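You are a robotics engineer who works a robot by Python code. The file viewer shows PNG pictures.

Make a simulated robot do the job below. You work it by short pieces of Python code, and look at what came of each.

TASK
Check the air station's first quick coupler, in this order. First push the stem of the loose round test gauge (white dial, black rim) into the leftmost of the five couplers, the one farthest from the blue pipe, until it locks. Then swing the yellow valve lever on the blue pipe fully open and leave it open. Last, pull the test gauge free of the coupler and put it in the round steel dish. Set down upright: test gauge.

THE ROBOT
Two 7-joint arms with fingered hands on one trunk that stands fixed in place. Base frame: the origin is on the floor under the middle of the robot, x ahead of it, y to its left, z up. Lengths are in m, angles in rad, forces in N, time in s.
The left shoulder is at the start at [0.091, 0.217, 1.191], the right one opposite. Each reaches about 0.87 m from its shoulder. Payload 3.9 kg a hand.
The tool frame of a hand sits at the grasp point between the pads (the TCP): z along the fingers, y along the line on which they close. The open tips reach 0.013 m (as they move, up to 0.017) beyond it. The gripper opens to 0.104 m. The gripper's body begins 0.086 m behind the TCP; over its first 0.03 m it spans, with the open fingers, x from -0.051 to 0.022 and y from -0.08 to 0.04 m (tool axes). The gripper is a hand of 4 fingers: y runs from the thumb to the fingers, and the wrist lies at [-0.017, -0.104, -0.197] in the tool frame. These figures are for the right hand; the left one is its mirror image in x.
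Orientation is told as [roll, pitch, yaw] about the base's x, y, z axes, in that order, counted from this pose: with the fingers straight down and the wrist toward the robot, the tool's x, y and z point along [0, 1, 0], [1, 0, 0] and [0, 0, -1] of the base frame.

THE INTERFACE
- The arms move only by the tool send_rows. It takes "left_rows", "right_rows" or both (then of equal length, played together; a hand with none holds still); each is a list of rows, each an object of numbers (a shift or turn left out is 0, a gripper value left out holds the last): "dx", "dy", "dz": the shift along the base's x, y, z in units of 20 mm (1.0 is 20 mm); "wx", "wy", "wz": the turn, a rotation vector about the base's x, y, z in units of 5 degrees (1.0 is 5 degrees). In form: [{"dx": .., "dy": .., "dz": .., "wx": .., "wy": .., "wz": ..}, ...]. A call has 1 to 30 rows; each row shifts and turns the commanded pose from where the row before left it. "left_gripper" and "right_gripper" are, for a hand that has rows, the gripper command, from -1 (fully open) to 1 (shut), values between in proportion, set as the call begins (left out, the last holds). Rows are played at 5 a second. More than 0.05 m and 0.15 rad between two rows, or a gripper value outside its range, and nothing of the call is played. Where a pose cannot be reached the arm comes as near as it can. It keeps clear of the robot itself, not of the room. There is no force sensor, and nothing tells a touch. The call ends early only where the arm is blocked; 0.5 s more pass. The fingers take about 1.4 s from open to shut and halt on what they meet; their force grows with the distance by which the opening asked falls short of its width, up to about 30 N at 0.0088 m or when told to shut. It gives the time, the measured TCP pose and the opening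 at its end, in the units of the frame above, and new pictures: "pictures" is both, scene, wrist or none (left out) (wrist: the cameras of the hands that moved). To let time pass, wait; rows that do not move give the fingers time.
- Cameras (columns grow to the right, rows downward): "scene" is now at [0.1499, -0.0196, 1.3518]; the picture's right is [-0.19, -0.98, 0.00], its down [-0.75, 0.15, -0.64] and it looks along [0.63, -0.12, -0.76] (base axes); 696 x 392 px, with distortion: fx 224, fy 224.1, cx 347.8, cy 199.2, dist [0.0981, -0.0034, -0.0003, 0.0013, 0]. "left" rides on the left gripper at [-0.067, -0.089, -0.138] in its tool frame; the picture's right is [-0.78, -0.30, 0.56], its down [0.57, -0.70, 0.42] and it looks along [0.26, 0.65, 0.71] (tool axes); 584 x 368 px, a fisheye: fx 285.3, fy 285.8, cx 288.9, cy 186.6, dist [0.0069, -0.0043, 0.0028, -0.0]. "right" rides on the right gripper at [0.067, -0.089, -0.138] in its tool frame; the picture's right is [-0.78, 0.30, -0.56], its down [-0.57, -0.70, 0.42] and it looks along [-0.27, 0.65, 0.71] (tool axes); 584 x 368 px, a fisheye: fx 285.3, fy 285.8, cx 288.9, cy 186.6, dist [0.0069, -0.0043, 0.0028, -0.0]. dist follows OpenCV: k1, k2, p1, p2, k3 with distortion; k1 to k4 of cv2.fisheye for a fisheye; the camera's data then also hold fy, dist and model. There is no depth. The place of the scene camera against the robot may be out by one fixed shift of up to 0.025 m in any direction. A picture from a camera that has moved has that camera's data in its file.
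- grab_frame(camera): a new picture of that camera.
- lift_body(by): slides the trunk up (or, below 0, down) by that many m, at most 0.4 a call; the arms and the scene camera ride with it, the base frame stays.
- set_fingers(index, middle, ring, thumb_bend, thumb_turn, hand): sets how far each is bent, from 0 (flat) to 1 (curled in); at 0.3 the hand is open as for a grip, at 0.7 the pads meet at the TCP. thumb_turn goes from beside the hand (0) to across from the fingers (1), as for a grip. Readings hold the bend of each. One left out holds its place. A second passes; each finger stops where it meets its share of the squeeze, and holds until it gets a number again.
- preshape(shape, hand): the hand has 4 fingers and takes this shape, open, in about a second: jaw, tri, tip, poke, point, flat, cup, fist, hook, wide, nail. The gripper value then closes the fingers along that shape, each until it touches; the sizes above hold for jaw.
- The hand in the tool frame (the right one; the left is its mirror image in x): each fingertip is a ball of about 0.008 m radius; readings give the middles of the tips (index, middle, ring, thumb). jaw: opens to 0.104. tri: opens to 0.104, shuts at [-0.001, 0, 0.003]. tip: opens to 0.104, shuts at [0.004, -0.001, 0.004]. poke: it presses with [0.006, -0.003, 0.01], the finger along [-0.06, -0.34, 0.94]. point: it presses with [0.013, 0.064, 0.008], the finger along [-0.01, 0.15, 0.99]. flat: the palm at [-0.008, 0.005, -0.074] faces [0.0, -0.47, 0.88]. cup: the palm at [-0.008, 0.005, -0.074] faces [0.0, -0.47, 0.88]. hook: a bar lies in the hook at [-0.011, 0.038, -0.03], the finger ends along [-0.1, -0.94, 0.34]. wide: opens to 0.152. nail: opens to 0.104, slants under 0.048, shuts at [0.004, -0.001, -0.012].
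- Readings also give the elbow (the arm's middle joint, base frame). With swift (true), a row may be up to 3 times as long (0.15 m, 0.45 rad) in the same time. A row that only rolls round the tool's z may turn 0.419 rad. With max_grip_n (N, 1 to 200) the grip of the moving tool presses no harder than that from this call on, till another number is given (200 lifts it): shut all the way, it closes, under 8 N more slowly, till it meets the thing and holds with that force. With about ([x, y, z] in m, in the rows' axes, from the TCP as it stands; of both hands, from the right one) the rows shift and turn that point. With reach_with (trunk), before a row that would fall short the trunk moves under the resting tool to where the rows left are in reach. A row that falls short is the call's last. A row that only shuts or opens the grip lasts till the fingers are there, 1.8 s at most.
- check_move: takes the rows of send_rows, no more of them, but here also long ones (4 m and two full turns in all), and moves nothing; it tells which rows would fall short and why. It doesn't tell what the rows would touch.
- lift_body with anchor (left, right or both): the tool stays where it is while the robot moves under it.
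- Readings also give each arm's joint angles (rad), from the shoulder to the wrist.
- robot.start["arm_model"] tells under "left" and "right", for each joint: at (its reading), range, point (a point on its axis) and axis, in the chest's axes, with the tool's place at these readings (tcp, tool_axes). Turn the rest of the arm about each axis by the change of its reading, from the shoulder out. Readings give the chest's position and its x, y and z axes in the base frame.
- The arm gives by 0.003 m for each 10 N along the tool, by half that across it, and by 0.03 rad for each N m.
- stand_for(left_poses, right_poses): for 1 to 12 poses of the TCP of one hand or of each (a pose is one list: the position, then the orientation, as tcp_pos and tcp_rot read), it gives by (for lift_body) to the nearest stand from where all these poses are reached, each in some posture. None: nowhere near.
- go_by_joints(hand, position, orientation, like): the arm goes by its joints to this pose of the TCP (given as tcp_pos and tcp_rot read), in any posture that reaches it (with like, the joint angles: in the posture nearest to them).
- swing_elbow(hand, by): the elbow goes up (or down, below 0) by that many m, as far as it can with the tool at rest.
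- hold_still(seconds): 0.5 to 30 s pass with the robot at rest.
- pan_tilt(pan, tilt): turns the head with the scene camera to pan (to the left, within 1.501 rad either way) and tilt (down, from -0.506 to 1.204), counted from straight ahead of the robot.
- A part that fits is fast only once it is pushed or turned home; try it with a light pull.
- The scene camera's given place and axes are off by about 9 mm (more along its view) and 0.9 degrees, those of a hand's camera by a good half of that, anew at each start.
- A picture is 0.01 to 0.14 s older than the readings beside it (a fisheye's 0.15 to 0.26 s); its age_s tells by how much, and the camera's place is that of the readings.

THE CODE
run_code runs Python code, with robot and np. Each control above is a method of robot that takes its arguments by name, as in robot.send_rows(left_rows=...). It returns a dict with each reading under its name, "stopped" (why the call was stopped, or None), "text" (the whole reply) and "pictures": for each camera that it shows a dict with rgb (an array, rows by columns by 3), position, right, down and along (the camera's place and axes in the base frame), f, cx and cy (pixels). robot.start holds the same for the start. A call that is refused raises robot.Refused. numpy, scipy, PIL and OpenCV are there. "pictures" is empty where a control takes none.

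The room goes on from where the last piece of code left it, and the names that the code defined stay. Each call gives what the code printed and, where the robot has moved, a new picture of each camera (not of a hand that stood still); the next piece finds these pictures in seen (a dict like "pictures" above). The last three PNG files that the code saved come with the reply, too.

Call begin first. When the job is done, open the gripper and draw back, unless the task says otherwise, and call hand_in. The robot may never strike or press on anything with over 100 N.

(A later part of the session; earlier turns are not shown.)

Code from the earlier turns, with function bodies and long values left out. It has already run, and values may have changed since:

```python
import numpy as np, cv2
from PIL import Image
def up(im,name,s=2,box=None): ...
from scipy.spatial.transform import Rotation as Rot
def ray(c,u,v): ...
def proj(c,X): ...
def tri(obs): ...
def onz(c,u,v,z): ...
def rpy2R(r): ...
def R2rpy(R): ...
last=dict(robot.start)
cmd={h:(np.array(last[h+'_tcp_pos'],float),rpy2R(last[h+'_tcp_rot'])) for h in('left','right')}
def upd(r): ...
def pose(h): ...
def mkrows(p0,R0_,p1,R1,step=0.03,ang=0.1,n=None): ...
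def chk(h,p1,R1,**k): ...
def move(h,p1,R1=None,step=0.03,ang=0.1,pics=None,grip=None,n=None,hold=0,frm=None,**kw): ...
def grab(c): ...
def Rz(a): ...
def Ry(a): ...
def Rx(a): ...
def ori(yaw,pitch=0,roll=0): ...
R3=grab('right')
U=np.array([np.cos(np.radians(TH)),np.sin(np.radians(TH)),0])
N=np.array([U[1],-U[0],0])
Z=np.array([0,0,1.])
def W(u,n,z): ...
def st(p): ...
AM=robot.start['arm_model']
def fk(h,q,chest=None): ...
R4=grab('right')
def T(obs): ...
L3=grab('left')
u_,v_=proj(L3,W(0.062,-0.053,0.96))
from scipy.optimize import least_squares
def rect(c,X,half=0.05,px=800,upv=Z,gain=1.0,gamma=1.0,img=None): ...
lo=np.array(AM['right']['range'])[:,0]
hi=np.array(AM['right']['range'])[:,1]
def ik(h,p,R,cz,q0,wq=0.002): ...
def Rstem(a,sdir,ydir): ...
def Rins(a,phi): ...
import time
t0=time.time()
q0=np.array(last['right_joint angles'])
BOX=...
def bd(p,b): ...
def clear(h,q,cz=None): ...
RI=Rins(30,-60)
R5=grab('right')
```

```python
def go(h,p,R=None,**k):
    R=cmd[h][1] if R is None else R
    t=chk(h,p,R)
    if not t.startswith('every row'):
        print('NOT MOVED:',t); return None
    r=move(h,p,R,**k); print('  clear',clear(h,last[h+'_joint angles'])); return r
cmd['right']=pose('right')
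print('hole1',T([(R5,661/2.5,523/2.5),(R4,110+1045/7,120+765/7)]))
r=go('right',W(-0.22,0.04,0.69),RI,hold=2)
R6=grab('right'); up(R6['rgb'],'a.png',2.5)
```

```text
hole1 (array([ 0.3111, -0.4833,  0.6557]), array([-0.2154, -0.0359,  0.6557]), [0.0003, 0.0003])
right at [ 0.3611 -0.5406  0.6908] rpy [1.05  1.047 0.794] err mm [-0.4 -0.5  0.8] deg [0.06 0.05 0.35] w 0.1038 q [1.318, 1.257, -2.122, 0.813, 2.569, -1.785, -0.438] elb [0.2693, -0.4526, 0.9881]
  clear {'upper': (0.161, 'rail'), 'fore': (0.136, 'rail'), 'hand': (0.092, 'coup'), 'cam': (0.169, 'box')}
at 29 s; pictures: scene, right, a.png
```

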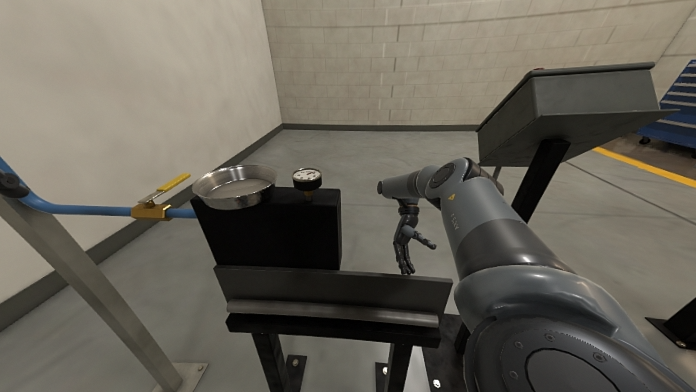

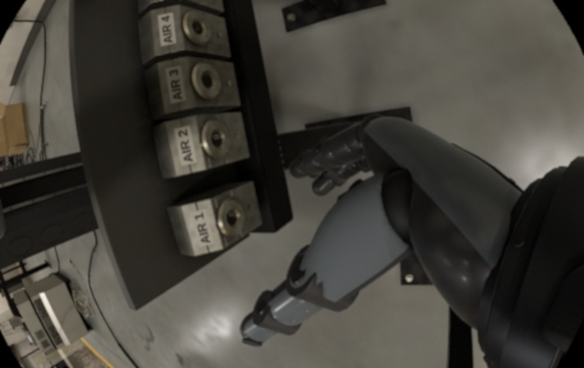

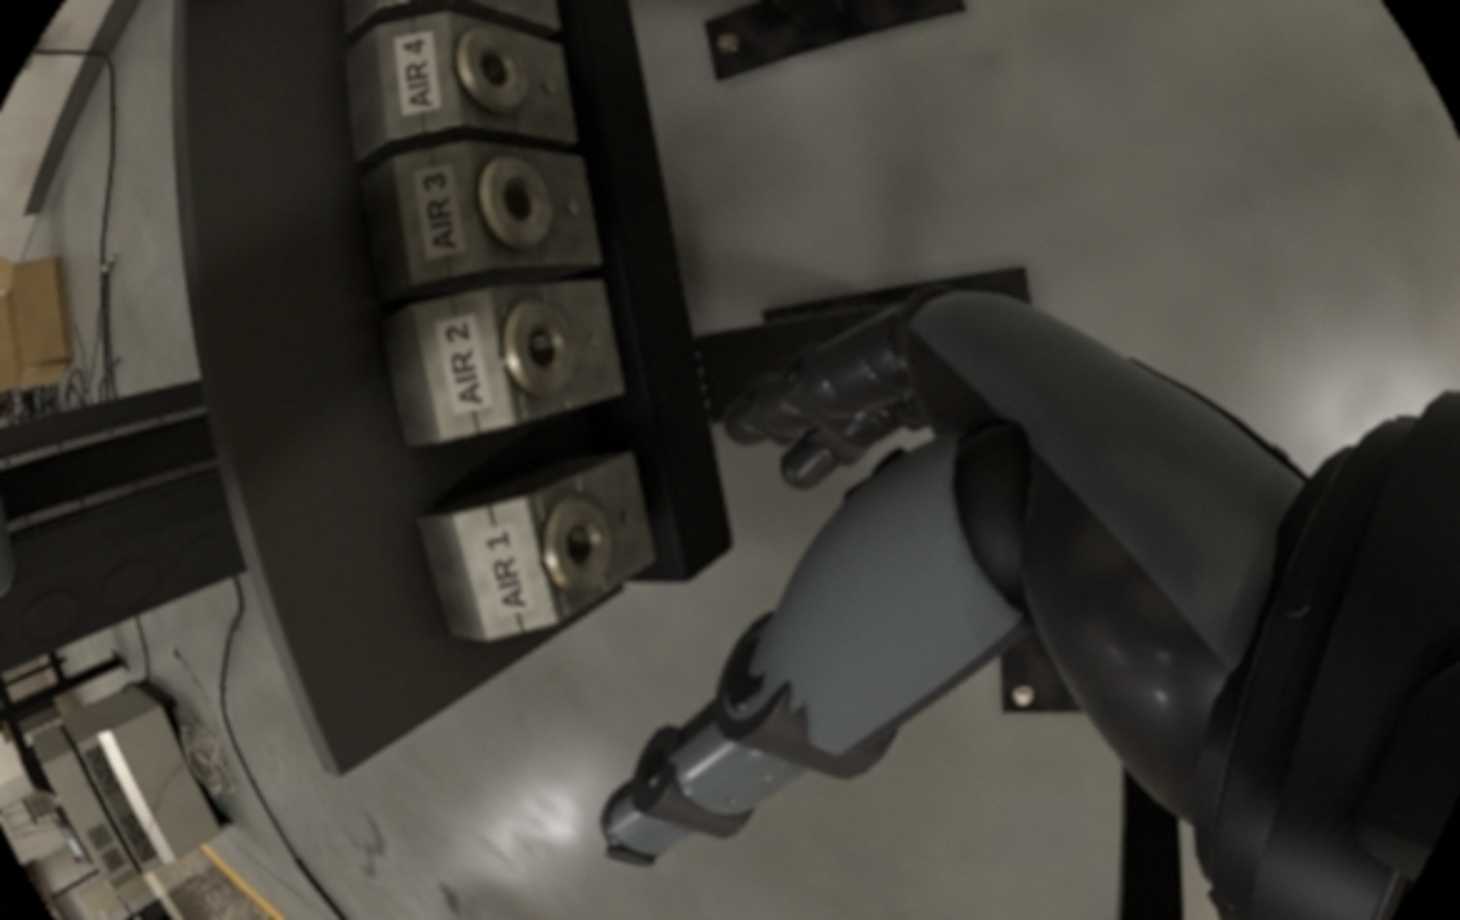

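```python
def shot(c,k=3):
    fr=[grab(c) for _ in range(k)]
    o=dict(fr[-1]); o['rgb']=np.mean([f['rgb'].astype(float) for f in fr],0).round().astype(np.uint8)
    if c!='scene': o['tcp']=pose(c)
    return o
def settle(t=0.5): return upd(robot.hold_still(seconds=t))
V={}
settle(); V['a']=shot('right')
for k,p in [('b',W(-0.22,0.04,0.62)),('c',W(-0.28,0.04,0.62)),('d',W(-0.29,0.035,0.57))]:
    if go('right',p,RI) is None: continue
    settle(); V[k]=shot('right')
H=W(-0.2154,-0.0359,0.6557)
ims=[rect(V[k],H,0.045,700,gain=1.6)[0] for k in V]
while len(ims)<4: ims.append(np.zeros_like(ims[0]))
Image.fromarray(np.vstack([np.hstack(ims[:2]),np.hstack(ims[2:4])])).save('a.png')
print({k:st(V[k]['position']) for k in V})
```

```text
right at [ 0.3625 -0.5389  0.6208] rpy [1.05  1.048 0.793] err mm [1.  1.2 0.8] deg [0.02 0.09 0.3 ] w 0.1038 q [0.993, 0.969, -1.789, 0.335, 2.41, -1.866, -0.546] elb [0.291, -0.412, 0.894]
  clear {'upper': (0.069, 'rail'), 'fore': (0.052, 'rail'), 'hand': (0.091, 'coup'), 'cam': (0.131, 'coup')}
right at [ 0.3187 -0.5824  0.6214] rpy [1.054 1.046 0.793] err mm [-0.4  0.2  1.4] deg [0.19 0.09 0.1 ] w 0.1038 q [0.773, 1.052, -1.073, 0.379, 1.812, -1.946, -0.574] elb [0.2572, -0.4381, 0.8813]
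  clear {'upper': (0.059, 'rail'), 'fore': (0.044, 'rail'), 'hand': (0.091, 'coup'), 'cam': (0.132, 'coup')}
NOT MOVED: right hand would fall short: row 2, 4, 6, 8 (row 2: joint 6 at its end (1 is at the shoulder); short by 0.007 m and 0.0 rad; the last pose is in reach with the trunk moved by -0.05 m; with reach_with the robot looks for a place from which the rows are in reach)
right fingertips at the last pose, as now bent (base frame): [[0.328, -0.554, 0.523], [0.324, -0.574, 0.512], [0.323, -0.596, 0.503], [0.286, -0.607, 0.622]]
{'a': array([-0.1537,  0.1251,  0.8307]), 'b': array([-0.1525,  0.1258,  0.76  ]), 'c': array([-0.2145,  0.125 ,  0.7602])}
at 32 s; pictures: scene, right, a.png
```

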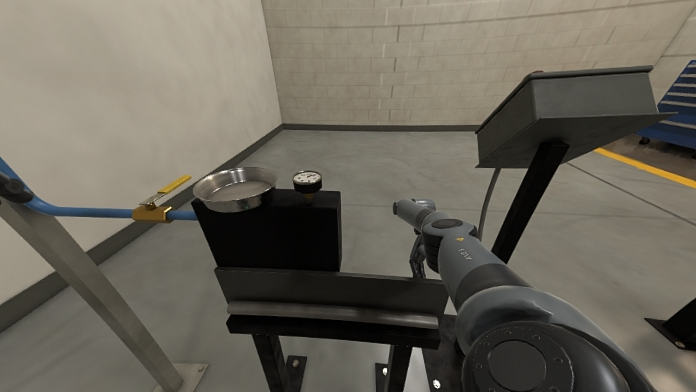

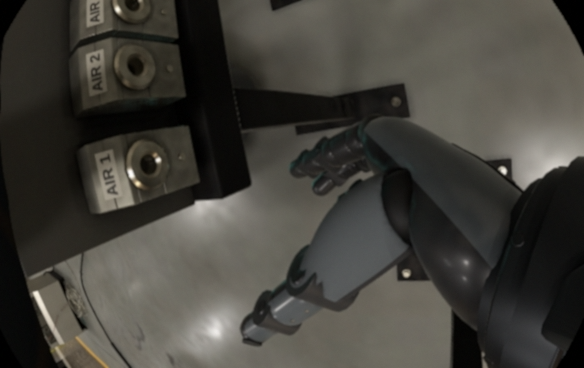

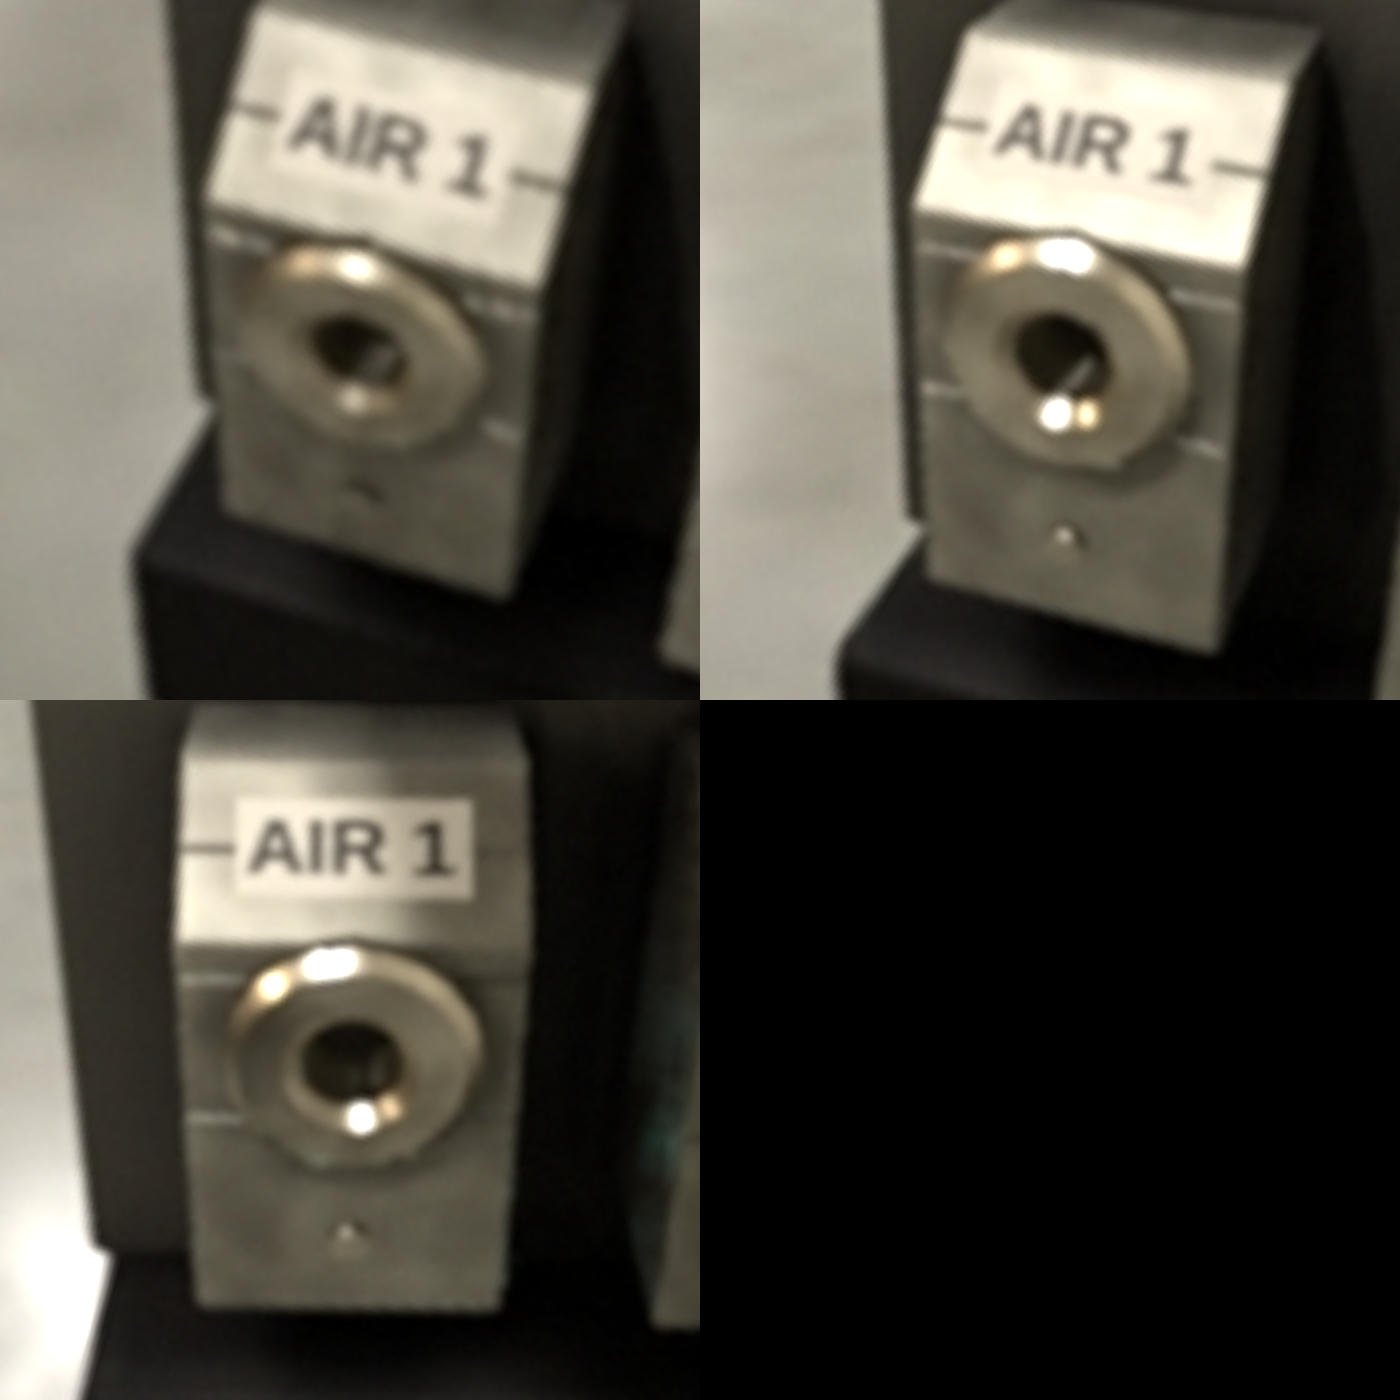

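```python
pts={'tl':[(207,205),(215,205),(175,243)],'tr':[(537,290),(548,267),(532,250)],'bl':[(226,512),(228,580),(196,608)],'br':[(511,601),(521,655),(502,612)],
'dot':[(364,492),(368,540),(347,535)],'hole':[(360,352),(362,355),(352,363)],'ttl':[(256,8),(268,32),(183,50)],'ttr':[(590,85),(586,80),(530,58)],'lineL':[(232,106),(243,122),(180,150)]}
TI={k:rect(V[k],H,0.045,700)[2] for k in V}
for n_,pp in pts.items():
    print(n_,T([(V[k],*TI[k](*p)) for k,p in zip('abc',pp)])[1:])
r=go('right',W(-0.22,0.04,0.66),RI)
```

```text
tl (array([-0.2374, -0.0423,  0.6685]), [0.0003, 0.001, 0.0008])
tr (array([-0.1923, -0.0421,  0.6682]), [0.0007, 0.0011, 0.0011])
bl (array([-0.2387, -0.0437,  0.6043]), [0.0, 0.0005, 0.0005])
br (array([-0.1923, -0.0432,  0.6044]), [0.0004, 0.0009, 0.0006])
dot (array([-0.2158, -0.0435,  0.6188]), [0.0002, 0.0005, 0.0004])
hole (array([-0.2151, -0.039 ,  0.6524]), [0.0, 0.0007, 0.0007])
ttl (array([-0.2373, -0.0607,  0.6868]), [0.0004, 0.0006, 0.0003])
ttr (array([-0.1926, -0.0593,  0.6869]), [0.0008, 0.0002, 0.001])
lineL (array([-0.2377, -0.0526,  0.6766]), [0.0004, 0.0007, 0.0006])
right at [ 0.361  -0.5402  0.6611] rpy [1.051 1.048 0.794] err mm [-0.5 -0.1  1.1] deg [0.04 0.11 0.3 ] w 0.1038 q [0.768, 1.236, -1.037, 0.806, 1.943, -1.951, -0.274] elb [0.2297, -0.4665, 0.916]
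  clear {'upper': (0.096, 'rail'), 'fore': (0.081, 'rail'), 'hand': (0.091, 'coup'), 'cam': (0.154, 'coup')}
at 33 s; pictures: scene, right
```

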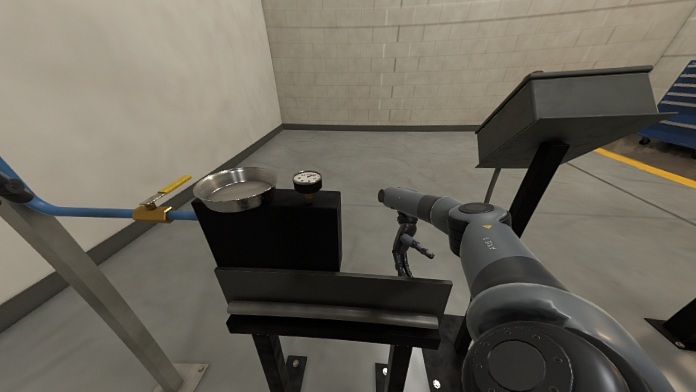

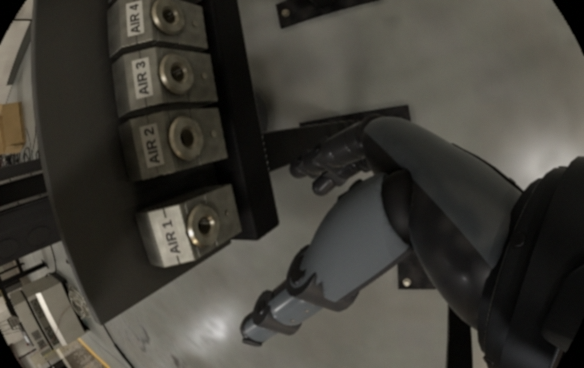

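```python
settle(); V['e']=shot('right')
for k,p,R in [('f',W(-0.2,0.035,0.70),Rins(50,-20)),('g',W(-0.19,0.03,0.72),Rins(50,-60)),('h',W(-0.2,0.04,0.72),Rins(40,-95)),('i',W(-0.17,0.05,0.76),ori(-45,55)),('j',W(-0.14,0.06,0.78),ori(-75,50)),('k',W(-0.15,0.06,0.79),ori(-105,45))]:
    if go('right',p,R) is None: continue
    settle(); V[k]=shot('right')
ks=[k for k in 'fghijk' if k in V]
ims=[V[k]['rgb'] for k in ks]
while len(ims)<6: ims.append(np.zeros_like(ims[0]))
Image.fromarray(np.vstack([np.hstack(ims[:2]),np.hstack(ims[2:4]),np.hstack(ims[4:6])])).save('a.png')
```

```text
right at [ 0.3719 -0.5239  0.7017] rpy [0.693 0.351 0.787] err mm [-0.2 -1.4  1.7] deg [-0.27 -0.12  0.19] w 0.1038 q [0.483, 1.628, -0.773, 1.271, 2.356, -1.599, -0.744] elb [0.1412, -0.5081, 0.9868]
  clear {'upper': (0.189, 'rail'), 'fore': (0.089, 'desk'), 'hand': (0.089, 'coup'), 'cam': (0.151, 'rail')}
right at [ 0.3752 -0.5113  0.7206] rpy [0.696 1.055 0.783] err mm [-0.5  0.6  0.6] deg [-0.36  0.27 -0.03] w 0.1038 q [0.738, 1.466, -0.916, 1.374, 1.855, -1.902, -0.159] elb [0.1875, -0.4925, 0.9684]
  clear {'upper': (0.152, 'rail'), 'fore': (0.133, 'rail'), 'hand': (0.086, 'coup'), 'cam': (0.093, 'box')}
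right at [ 0.3761 -0.5252  0.7221] rpy [-2.283  1.479 -2.372] err mm [0.4 0.8 2.1] deg [-0.13  0.24 -0.1 ] w 0.1038 q [1.267, 1.169, -1.868, 0.956, 2.011, -2.016, 0.017] elb [0.2858, -0.4345, 0.9764]
  clear {'upper': (0.139, 'box'), 'fore': (0.098, 'box'), 'hand': (0.09, 'coup'), 'cam': (0.084, 'box')}
right at [ 0.4024 -0.5112  0.7617] rpy [-0.002  0.963 -0.783] err mm [-1.5  0.7  1.7] deg [0.08 0.17 0.23] w 0.1038 q [1.443, 1.794, -1.728, 1.546, 2.093, -1.524, 0.712] elb [0.1393, -0.4937, 1.0607]
  clear {'upper': (0.212, 'desk'), 'fore': (0.133, 'desk'), 'hand': (0.134, 'coup'), 'cam': (0.121, 'box')}
right at [ 0.4309 -0.4959  0.7808] rpy [-0.003  0.871 -1.317] err mm [-1.3  1.8  0.8] deg [-0.12  0.08 -0.33] w 0.1038 q [1.464, 1.925, -1.672, 1.7, 2.075, -1.412, 1.283] elb [0.104, -0.4958, 1.0661]
  clear {'upper': (0.231, 'desk'), 'fore': (0.134, 'desk'), 'hand': (0.142, 'rail'), 'cam': (0.141, 'box')}
right at [ 0.4239 -0.5056  0.7908] rpy [ 0.005  0.789 -1.835] err mm [-1.3 -0.8  0.8] deg [ 0.15 -0.25 -0.34] w 0.1038 q [1.513, 2.108, -1.686, 1.915, 1.967, -1.335, 1.862] elb [0.0525, -0.4936, 1.0706]
  clear {'upper': (0.268, 'desk'), 'fore': (0.138, 'desk'), 'hand': (0.124, 'rail'), 'cam': (0.171, 'box')}
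at 48 s; pictures: scene, right, a.png
```

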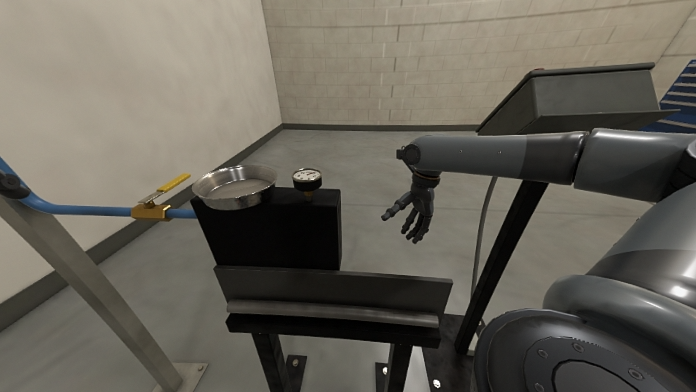

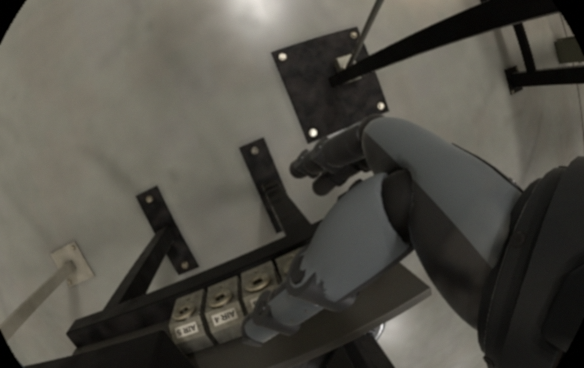

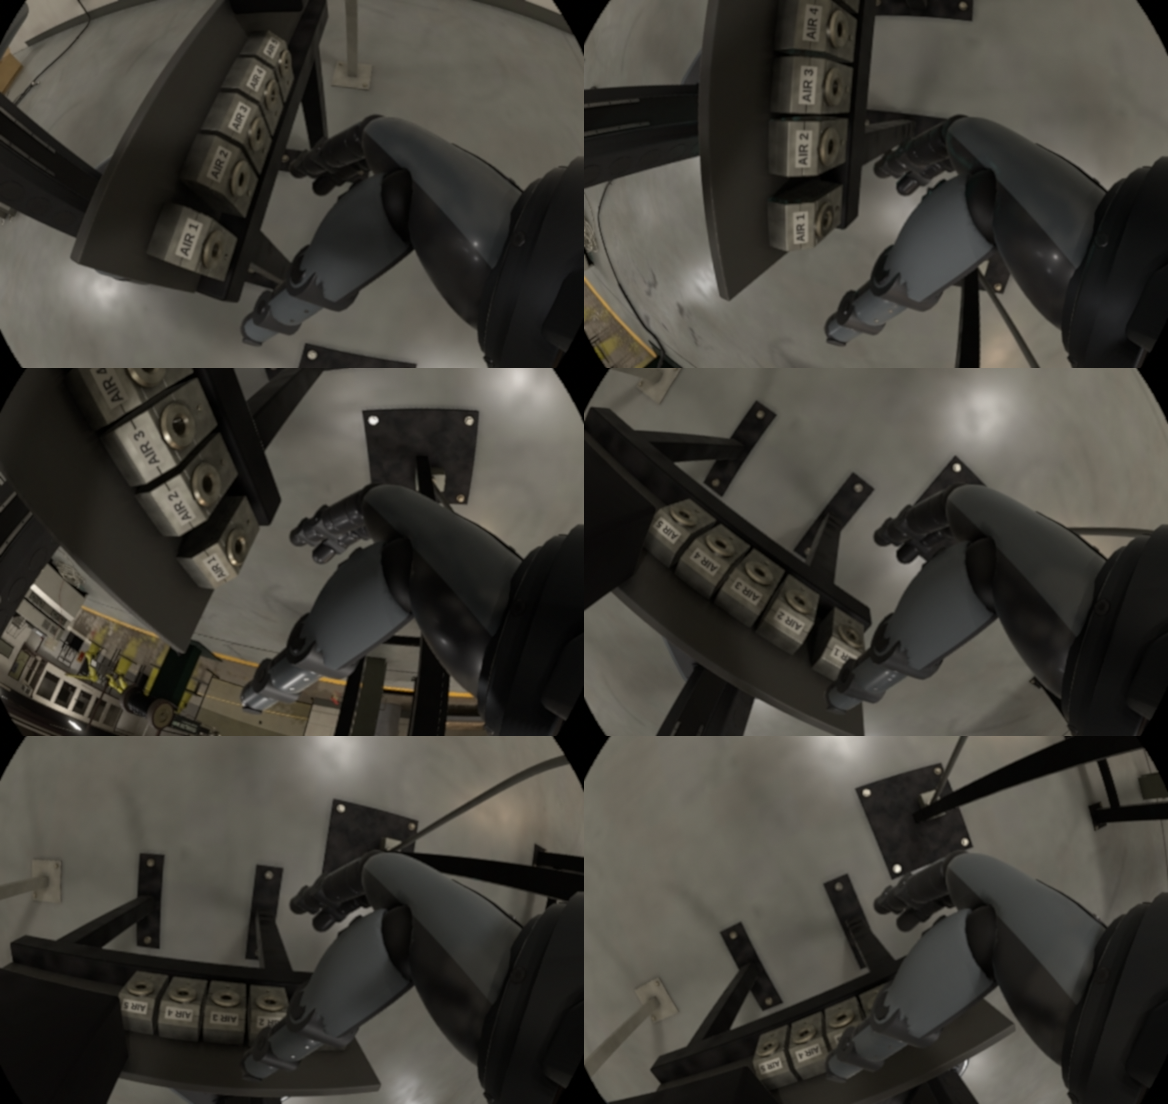

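```python
V['r4']=R4; V['r5']=R5; V['r3']=R3
def plane(c,X,e1,e2,hw,hh,res):
    gx=np.arange(-hw,hw+1e-9,res); gy=np.arange(-hh,hh+1e-9,res)
    G=X+gx[None,:,None]*e1+gy[:,None,None]*e2
    m=proj(c,G.reshape(-1,3)).reshape(len(gy),len(gx),2).astype(np.float32)
    return cv2.remap(c['rgb'].astype(np.float32),m[...,0],m[...,1],cv2.INTER_CUBIC)
e2=(N-Z)/np.sqrt(2)
rows=[]
for k in V:
    im=plane(V[k],W(-0.1,-0.052,0.677),U,e2,0.16,0.018,0.00025)
    im=np.clip(im*1.6,0,255).astype(np.uint8).copy(); cv2.putText(im,k,(5,30),0,1,(255,0,0),2); rows.append(im)
Image.fromarray(np.vstack(rows[:7])).save('a.png'); Image.fromarray(np.vstack(rows[7:])).save('b.png'); print(rows[0].shape)
```

```text
(145, 1281, 3)
at 48 s; pictures: a.png, b.png
```

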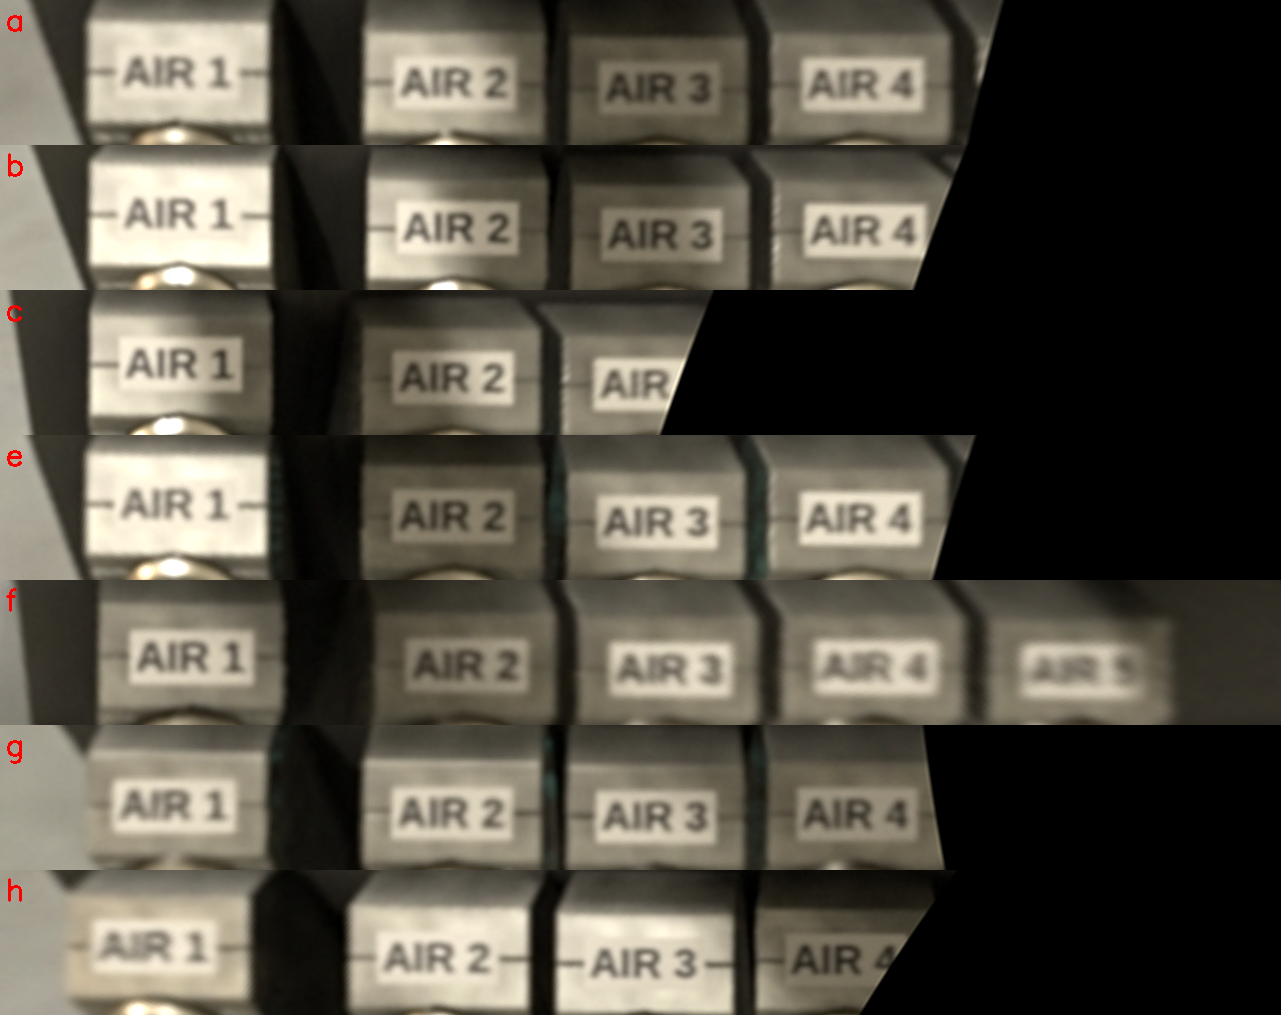

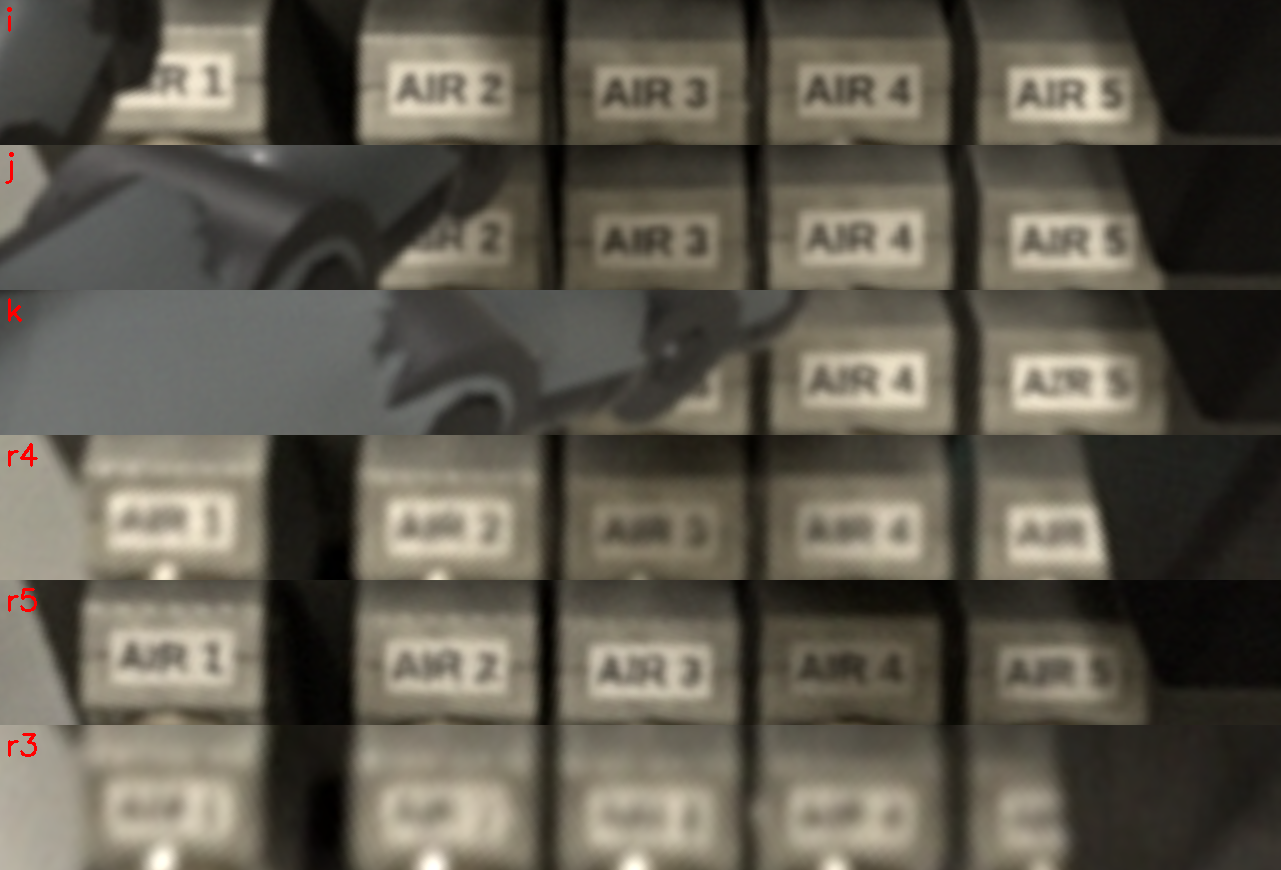

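```python
PL={k:plane(V[k],W(-0.1,-0.052,0.677),U,e2,0.16,0.018,0.00025).mean(2) for k in V}
ref={1:('a',177,73),2:('a',454,84),3:('a',658,88),4:('a',861,85),5:('i',1069,96)}
vis={'a':[1,2,3,4],'b':[1,2,3,4],'c':[1,2],'e':[1,2,3,4],'f':[1,2,3,4,5],'g':[1,2,3,4],'h':[1,2,3],'i':[2,3,4,5],'j':[3,4,5],'k':[4,5],'r4':[1,2,3,4],'r5':[1,2,3,4,5]}
def subpk(s):
    y,x=np.unravel_index(np.argmax(s),s.shape); dx=dy=0
    if 0<x<s.shape[1]-1: dx=0.5*(s[y,x-1]-s[y,x+1])/(s[y,x-1]-2*s[y,x]+s[y,x+1])
    if 0<y<s.shape[0]-1: dy=0.5*(s[y-1,x]-s[y+1,x])/(s[y-1,x]-2*s[y,x]+s[y+1,x])
    return x+dx,y+dy,s[y,x]
OBS=[]
for j,(rk,x,y) in ref.items():
    t=PL[rk][y-22:y+23,x-56:x+57].astype(np.float32)
    for k in vis:
        if j not in vis[k]: continue
        s=cv2.matchTemplate(PL[k][y-22-22:y+23+22,x-56-35:x+57+35].astype(np.float32),t,cv2.TM_CCOEFF_NORMED)
        a,b,sc=subpk(s); xx=x+a-35; yy=y+b-22
        X=W(-0.1,-0.052,0.677)+(xx*0.00025-0.16)*U+(yy*0.00025-0.018)*e2
        if sc>0.55: OBS.append((k,'L%d'%j,proj(V[k],X)))
        else: print('skip',k,j,sc)
def cen(c,u,v,r=4):
    g=c['rgb'].astype(float).mean(2)
    for _ in range(3):
        x0,y0=int(round(u)),int(round(v)); p=g[y0-r:y0+r+1,x0-r:x0+r+1]
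        if p.shape!=(2*r+1,2*r+1): return None
        w=np.clip(p-np.percentile(p,40),0,None); w=np.minimum(w,np.percentile(w,85))
        yy,xx=np.mgrid[-r:r+1,-r:r+1]; u=x0+(w*xx).sum()/w.sum(); v=y0+(w*yy).sum()/w.sum()
    return np.array([u,v])
bolts={'B1':{'r4':(261,134),'r3':(219.5,188),'i':(273,120),'j':(268,138),'k':(254,150),'c':(396,101)},
'B2':{'r4':(176,70),'r3':(146,134),'i':(175,46),'j':(151,127),'k':(149,199),'r5':(357,17),'g':(378,6)},
'B3':{'r4':(347,115),'r3':(255,219),'i':(373,99),'j':(341,71),'k':(282,57),'h':(373,52),'f':(312,355)},
'B4':{'i':(132,115),'j':(147,205),'k':(184,265),'r5':(286,41),'a':(291,17),'e':(285,13)},
'B5':{'r5':(397,267),'a':(409,277),'e':(406,283),'k':(354,33),'h':(469,52),'j':(413,89)}}
for n_,d in bolts.items():
    for k,uv in d.items():
        c_=cen(V[k],*uv)
        if c_ is not None: OBS.append((k,n_,c_))
def corr(c,d):
    M=np.stack([c['right'],c['down'],c['along']],1)
    Uu,_,Vt=np.linalg.svd(M); M=Uu@Vt
    o=dict(c); o['position']=np.array(c['position'])+M@d[3:6]; M2=M@Rot.from_rotvec(d[:3]).as_matrix()
    o['right'],o['down'],o['along']=M2[:,0],M2[:,1],M2[:,2]; return o
def ba(V,OBS,prior=(0.01,0.006),vs=(0.0015,0.0005)):
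    names=sorted({o[1] for o in OBS}); views=sorted({o[0] for o in OBS})
    X0=np.array([tri([(V[k],*uv) for k,n2,uv in OBS if n2==n_])[0] for n_ in names])
    def unpack(x): return x[:6],x[6:6+3*len(names)].reshape(-1,3),x[6+3*len(names):].reshape(-1,6)
    def f(x):
        d,X,dv=unpack(x); C={k:corr(V[k],d+dv[i]) for i,k in enumerate(views)}
        r=[(proj(C[k],X[names.index(n_)])-uv)/0.35 for k,n_,uv in OBS]
        return np.r_[np.ravel(r),d[:3]/prior[0],d[3:]/prior[1],(dv[:,:3]/vs[0]).ravel(),(dv[:,3:]/vs[1]).ravel()]
    s=least_squares(f,np.r_[np.zeros(6),X0.ravel(),np.zeros(6*len(views))],loss='soft_l1',x_scale=0.001)
    d,X,dv=unpack(s.x); cov=np.linalg.inv(s.jac.T@s.jac)
    print('d',np.degrees(d[:3]),d[3:]*1000,'sd',np.degrees(np.sqrt(np.diag(cov))[:3]),np.sqrt(np.diag(cov))[3:6]*1000)
    res=s.fun[:2*len(OBS)].reshape(-1,2)*0.35; print('rms px',np.sqrt((res**2).mean()),'worst',sorted([(round(float(np.hypot(*r)),2),o[0],o[1]) for r,o in zip(res,OBS)])[-5:])
    print('view dev deg/mm',np.degrees(dv[:,:3]).std(),dv[:,3:].std()*1000)
    for n_,x in zip(names,X): print(n_,st(x))
    return d,dict(zip(names,X)),dict(zip(views,dv))
dR,XP,DV=ba(V,OBS)
```

```text
skip c 2 0.36660257
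d [-0.2126  0.2284 -1.2985] [-1.2991 -0.6197 -3.8149] sd [0.1414 0.0909 0.304 ] [0.5437 0.7811 1.2057]
rms px 15.897440996009024 worst [(67.6, 'a', 'B5'), (69.64, 'e', 'B5'), (75.01, 'r5', 'B5'), (86.62, 'f', 'B3'), (95.95, 'h', 'B3')]
view dev deg/mm 0.1504830570565129 0.33558261211734663
B1 [-0.1765  0.048   0.0451]
B2 [0.2068 0.0415 0.0527]
B3 [-0.3838  0.3086 -0.0036]
B4 [ 0.2161 -0.229   0.0171]
B5 [-302375.9939   86752.7279 -506065.3879]
L1 [-0.2163 -0.0467  0.6825]
L2 [-0.1483 -0.0476  0.6796]
L3 [-0.0975 -0.0489  0.6784]
L4 [-0.0475 -0.0496  0.6801]
L5 [ 0.006  -0.0507  0.6775]
at 48 s; pictures: none, as the robot has not moved
```

```python
OB=[o for o in OBS if o[1][0]=='L']
ex=[(k,uv) for k,n_,uv in OBS if n_[0]=='B']+[('k',cen(V['k'],313,133)),('k',cen(V['k'],381,106)),('h',cen(V['h'],460,130)),('c',cen(V['c'],407,273)),('g',cen(V['g'],415,286))]
cl=[]
for k,uv in ex:
    if uv is None: continue
    p=onz(V[k],*uv,0.01)
    for c_ in cl:
        if np.linalg.norm(c_[0]-p)<0.07: c_[1].append((k,uv)); break
    else: cl.append((p,[(k,uv)]))
for i,(p,l) in enumerate(cl):
    print(i,st(p),[k for k,_ in l])
    if len(l)>=3: OB+=[(k,'B%d'%i,uv) for k,uv in l]
dR,XP,DV=ba(V,OB)
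```

```text
0 [-0.1801  0.0506  0.01  ] ['r4', 'r3', 'i', 'j', 'k', 'c']
1 [0.2188 0.0523 0.01  ] ['r4', 'r3', 'i', 'j', 'k', 'r5', 'g']
2 [-0.3872  0.3093  0.01  ] ['r4', 'i', 'j', 'k', 'h']
3 [-0.3869  0.027   0.01  ] ['r3', 'h', 'f', 'k']
4 [ 0.2195 -0.22    0.01  ] ['i', 'j', 'k', 'r5', 'a', 'e']
5 [-0.6734  0.0271  0.01  ] ['r5', 'a', 'e', 'k', 'c']
6 [-0.6594  0.3089  0.01  ] ['k', 'j', 'h', 'g']
d [ 0.4458  0.1485 -0.1274] [-0.4405  3.0889 -4.5971] sd [0.0679 0.0585 0.1262] [0.404  0.4927 1.0281]
rms px 0.12059185736292269 worst [(0.35, 'r5', 'B5'), (0.37, 'g', 'L1'), (0.37, 'g', 'L4'), (0.38, 'g', 'B1'), (0.43, 'r4', 'B1')]
view dev deg/mm 0.04107556190549022 0.31875635649159756
B0 [-0.177   0.0554  0.0254]
B1 [0.2151 0.054  0.0335]
B2 [-0.3836  0.3153  0.0139]
B3 [-0.387   0.0337  0.0065]
B4 [ 0.2153 -0.21    0.0285]
B5 [-0.6523  0.0365  0.0352]
B6 [-0.6646  0.3163  0.0138]
L1 [-0.2157 -0.0472  0.6825]
L2 [-0.1475 -0.0468  0.6796]
L3 [-0.0965 -0.047   0.6784]
L4 [-0.0461 -0.0469  0.6799]
L5 [ 0.0065 -0.0464  0.6788]
at 48 s; pictures: none, as the robot has not moved
```

```python
def CR(c): return corr(c,dR)
C={k:corr(V[k],dR+DV[k]) for k in DV}
for n_,pp in pts.items():
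    print(n_,T([(C[k],*TI[k](*p)) for k,p in zip('abc',pp)])[1:])
X,s_,_=T([(C[k],*TI[k](*p)) for k,p in zip('abc',pts['hole'])])
def grid(im,res,step,col=(255,0,0)):
    h,w=im.shape[:2]; cx,cy=(w-1)/2,(h-1)/2
    cv2.line(im,(int(cx),0),(int(cx),h),col,1); cv2.line(im,(0,int(cy)),(w,int(cy)),col,1); return im
ims=[]
Hc=W(s_[0],s_[1]+0.001,s_[2])
for k in 'abcefh':
    im=np.clip(plane(C[k],Hc,U,-Z,0.023,0.023,0.0001)*1.7,0,255).astype(np.uint8).copy(); grid(im,0,0)
    for rr in (65,165): cv2.circle(im,(230,230),rr,(0,255,0),1)
    ims.append(im)
Image.fromarray(np.vstack([np.hstack(ims[:3]),np.hstack(ims[3:])])).save('a.png'); print(st(Hc))
```

```text
tl (array([-0.2378, -0.0387,  0.6734]), [0.0004, 0.0005, 0.0004])
tr (array([-0.1932, -0.0384,  0.6734]), [0.0004, 0.0006, 0.0006])
bl (array([-0.2385, -0.0398,  0.6099]), [0.0003, 0.0001, 0.0002])
br (array([-0.1926, -0.0393,  0.6104]), [0.0003, 0.0004, 0.0002])
dot (array([-0.216 , -0.0396,  0.6245]), [0.0001, 0.0001, 0.0002])
hole (array([-0.2155, -0.0353,  0.6577]), [0.0002, 0.0003, 0.0002])
ttl (array([-0.2378, -0.0569,  0.6915]), [0.0002, 0.0002, 0.0003])
ttr (array([-0.1935, -0.0555,  0.6919]), [0.0005, 0.0004, 0.0005])
lineL (array([-0.2381, -0.0488,  0.6814]), [0.0001, 0.0002, 0.0001])
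[-0.2155 -0.0343  0.6577]
at 48 s; pictures: a.png
```

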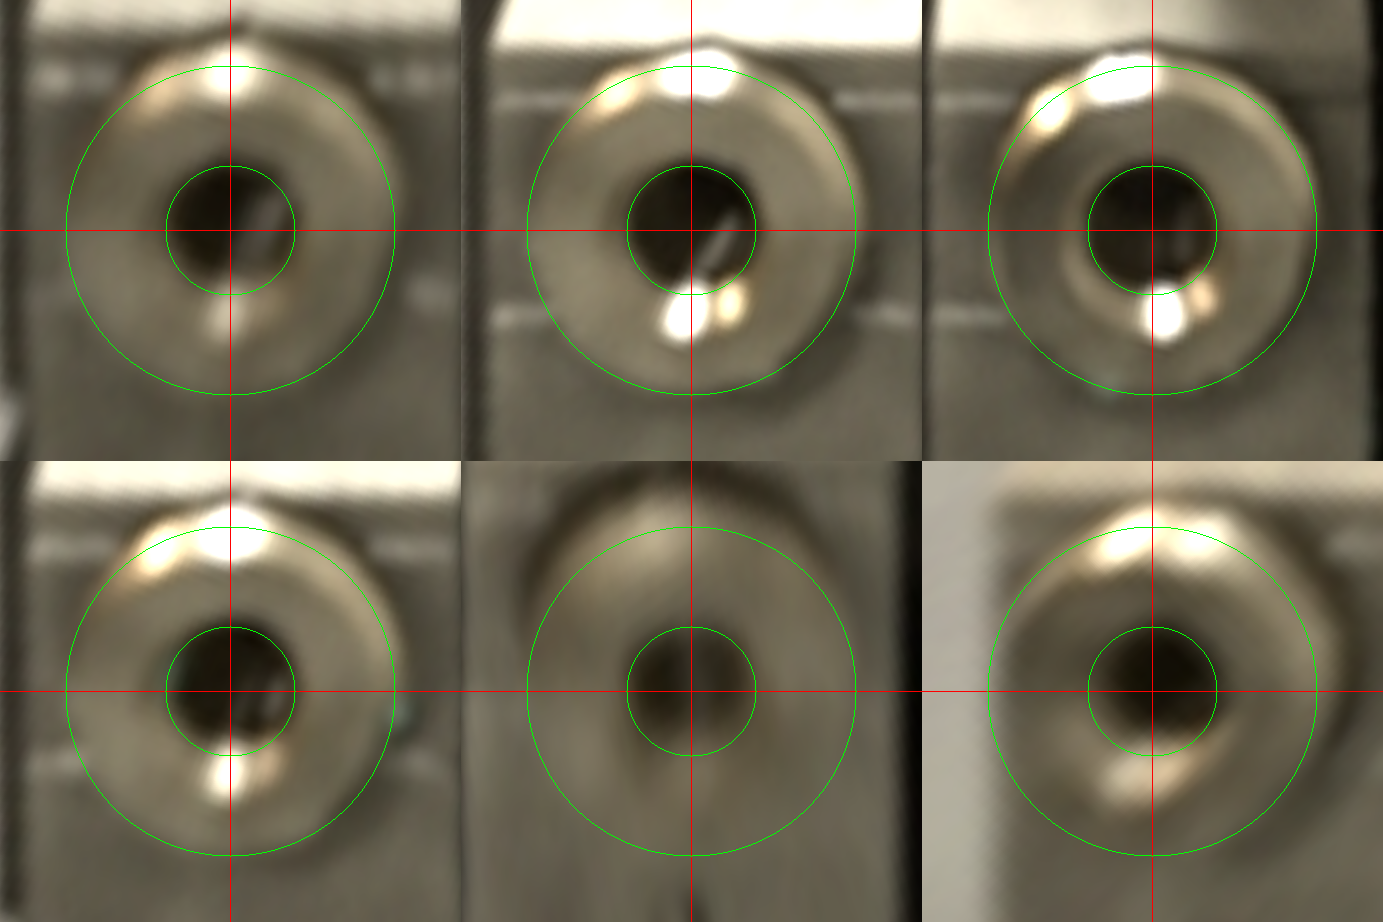

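```python
HOLE=W(-0.2155,-0.034,0.6577)
RP=Rstem(30,-Z,N)
r=go('right',W(-0.13,0.03,0.98),ori(-60,20))
r=go('left',W(0.33,-0.36,1.05),ori(0,0))
r=upd(robot.lift_body(by=0.15)); cmd['left']=pose('left'); cmd['right']=pose('right'); print(last['chest position'],st(pose('right')[0]))
r=go('right',W(0.0,-0.02,1.10),RP)
settle(); G={}; G['a']=shot('right'); up(G['a']['rgb'],'a.png',2)
```

```text
right at [ 0.4172 -0.469   0.9817] rpy [-0.002  0.354 -1.043] err mm [-0.9  0.4  1.7] deg [0.19 0.23 0.28] w 0.1038 q [1.672, 2.07, -1.26, 2.025, 1.744, -1.796, 1.351] elb [0.06, -0.4914, 1.0752]
  clear {'upper': (0.263, 'desk'), 'fore': (0.22, 'desk'), 'hand': (0.156, 'box'), 'cam': (0.189, 'box')}
left at [0.4666 0.1309 1.0511] rpy [-0.003 -0.002  0.003] err mm [-1.  -0.7  1.1] deg [-0.17 -0.11  0.17] w 0.1038 q [1.569, 1.278, -0.67, 1.866, -1.649, 1.808, -2.224] elb [0.2676, 0.43, 1.0752]
  clear {'upper': (0.498, 'dish'), 'fore': (0.381, 'dish'), 'hand': (0.261, 'dish'), 'cam': (0.305, 'dish')}
[0.0011, 0.0016, 1.1178] [-0.1297  0.0305  1.1314]
right at [ 0.4732 -0.3423  1.0995] rpy [-0.525 -0.009 -0.786] err mm [-1.5 -0.1 -0.5] deg [-0.42 -0.31 -0.03] w 0.1038 q [2.005, 1.527, -1.709, 2.199, 1.405, -2.014, 1.485] elb [0.2071, -0.4506, 1.2717]
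  clear {'upper': (0.273, 'desk'), 'fore': (0.268, 'dish'), 'hand': (0.187, 'dish'), 'cam': (0.187, 'dish')}
at 57 s; pictures: scene, right, left, a.png
```

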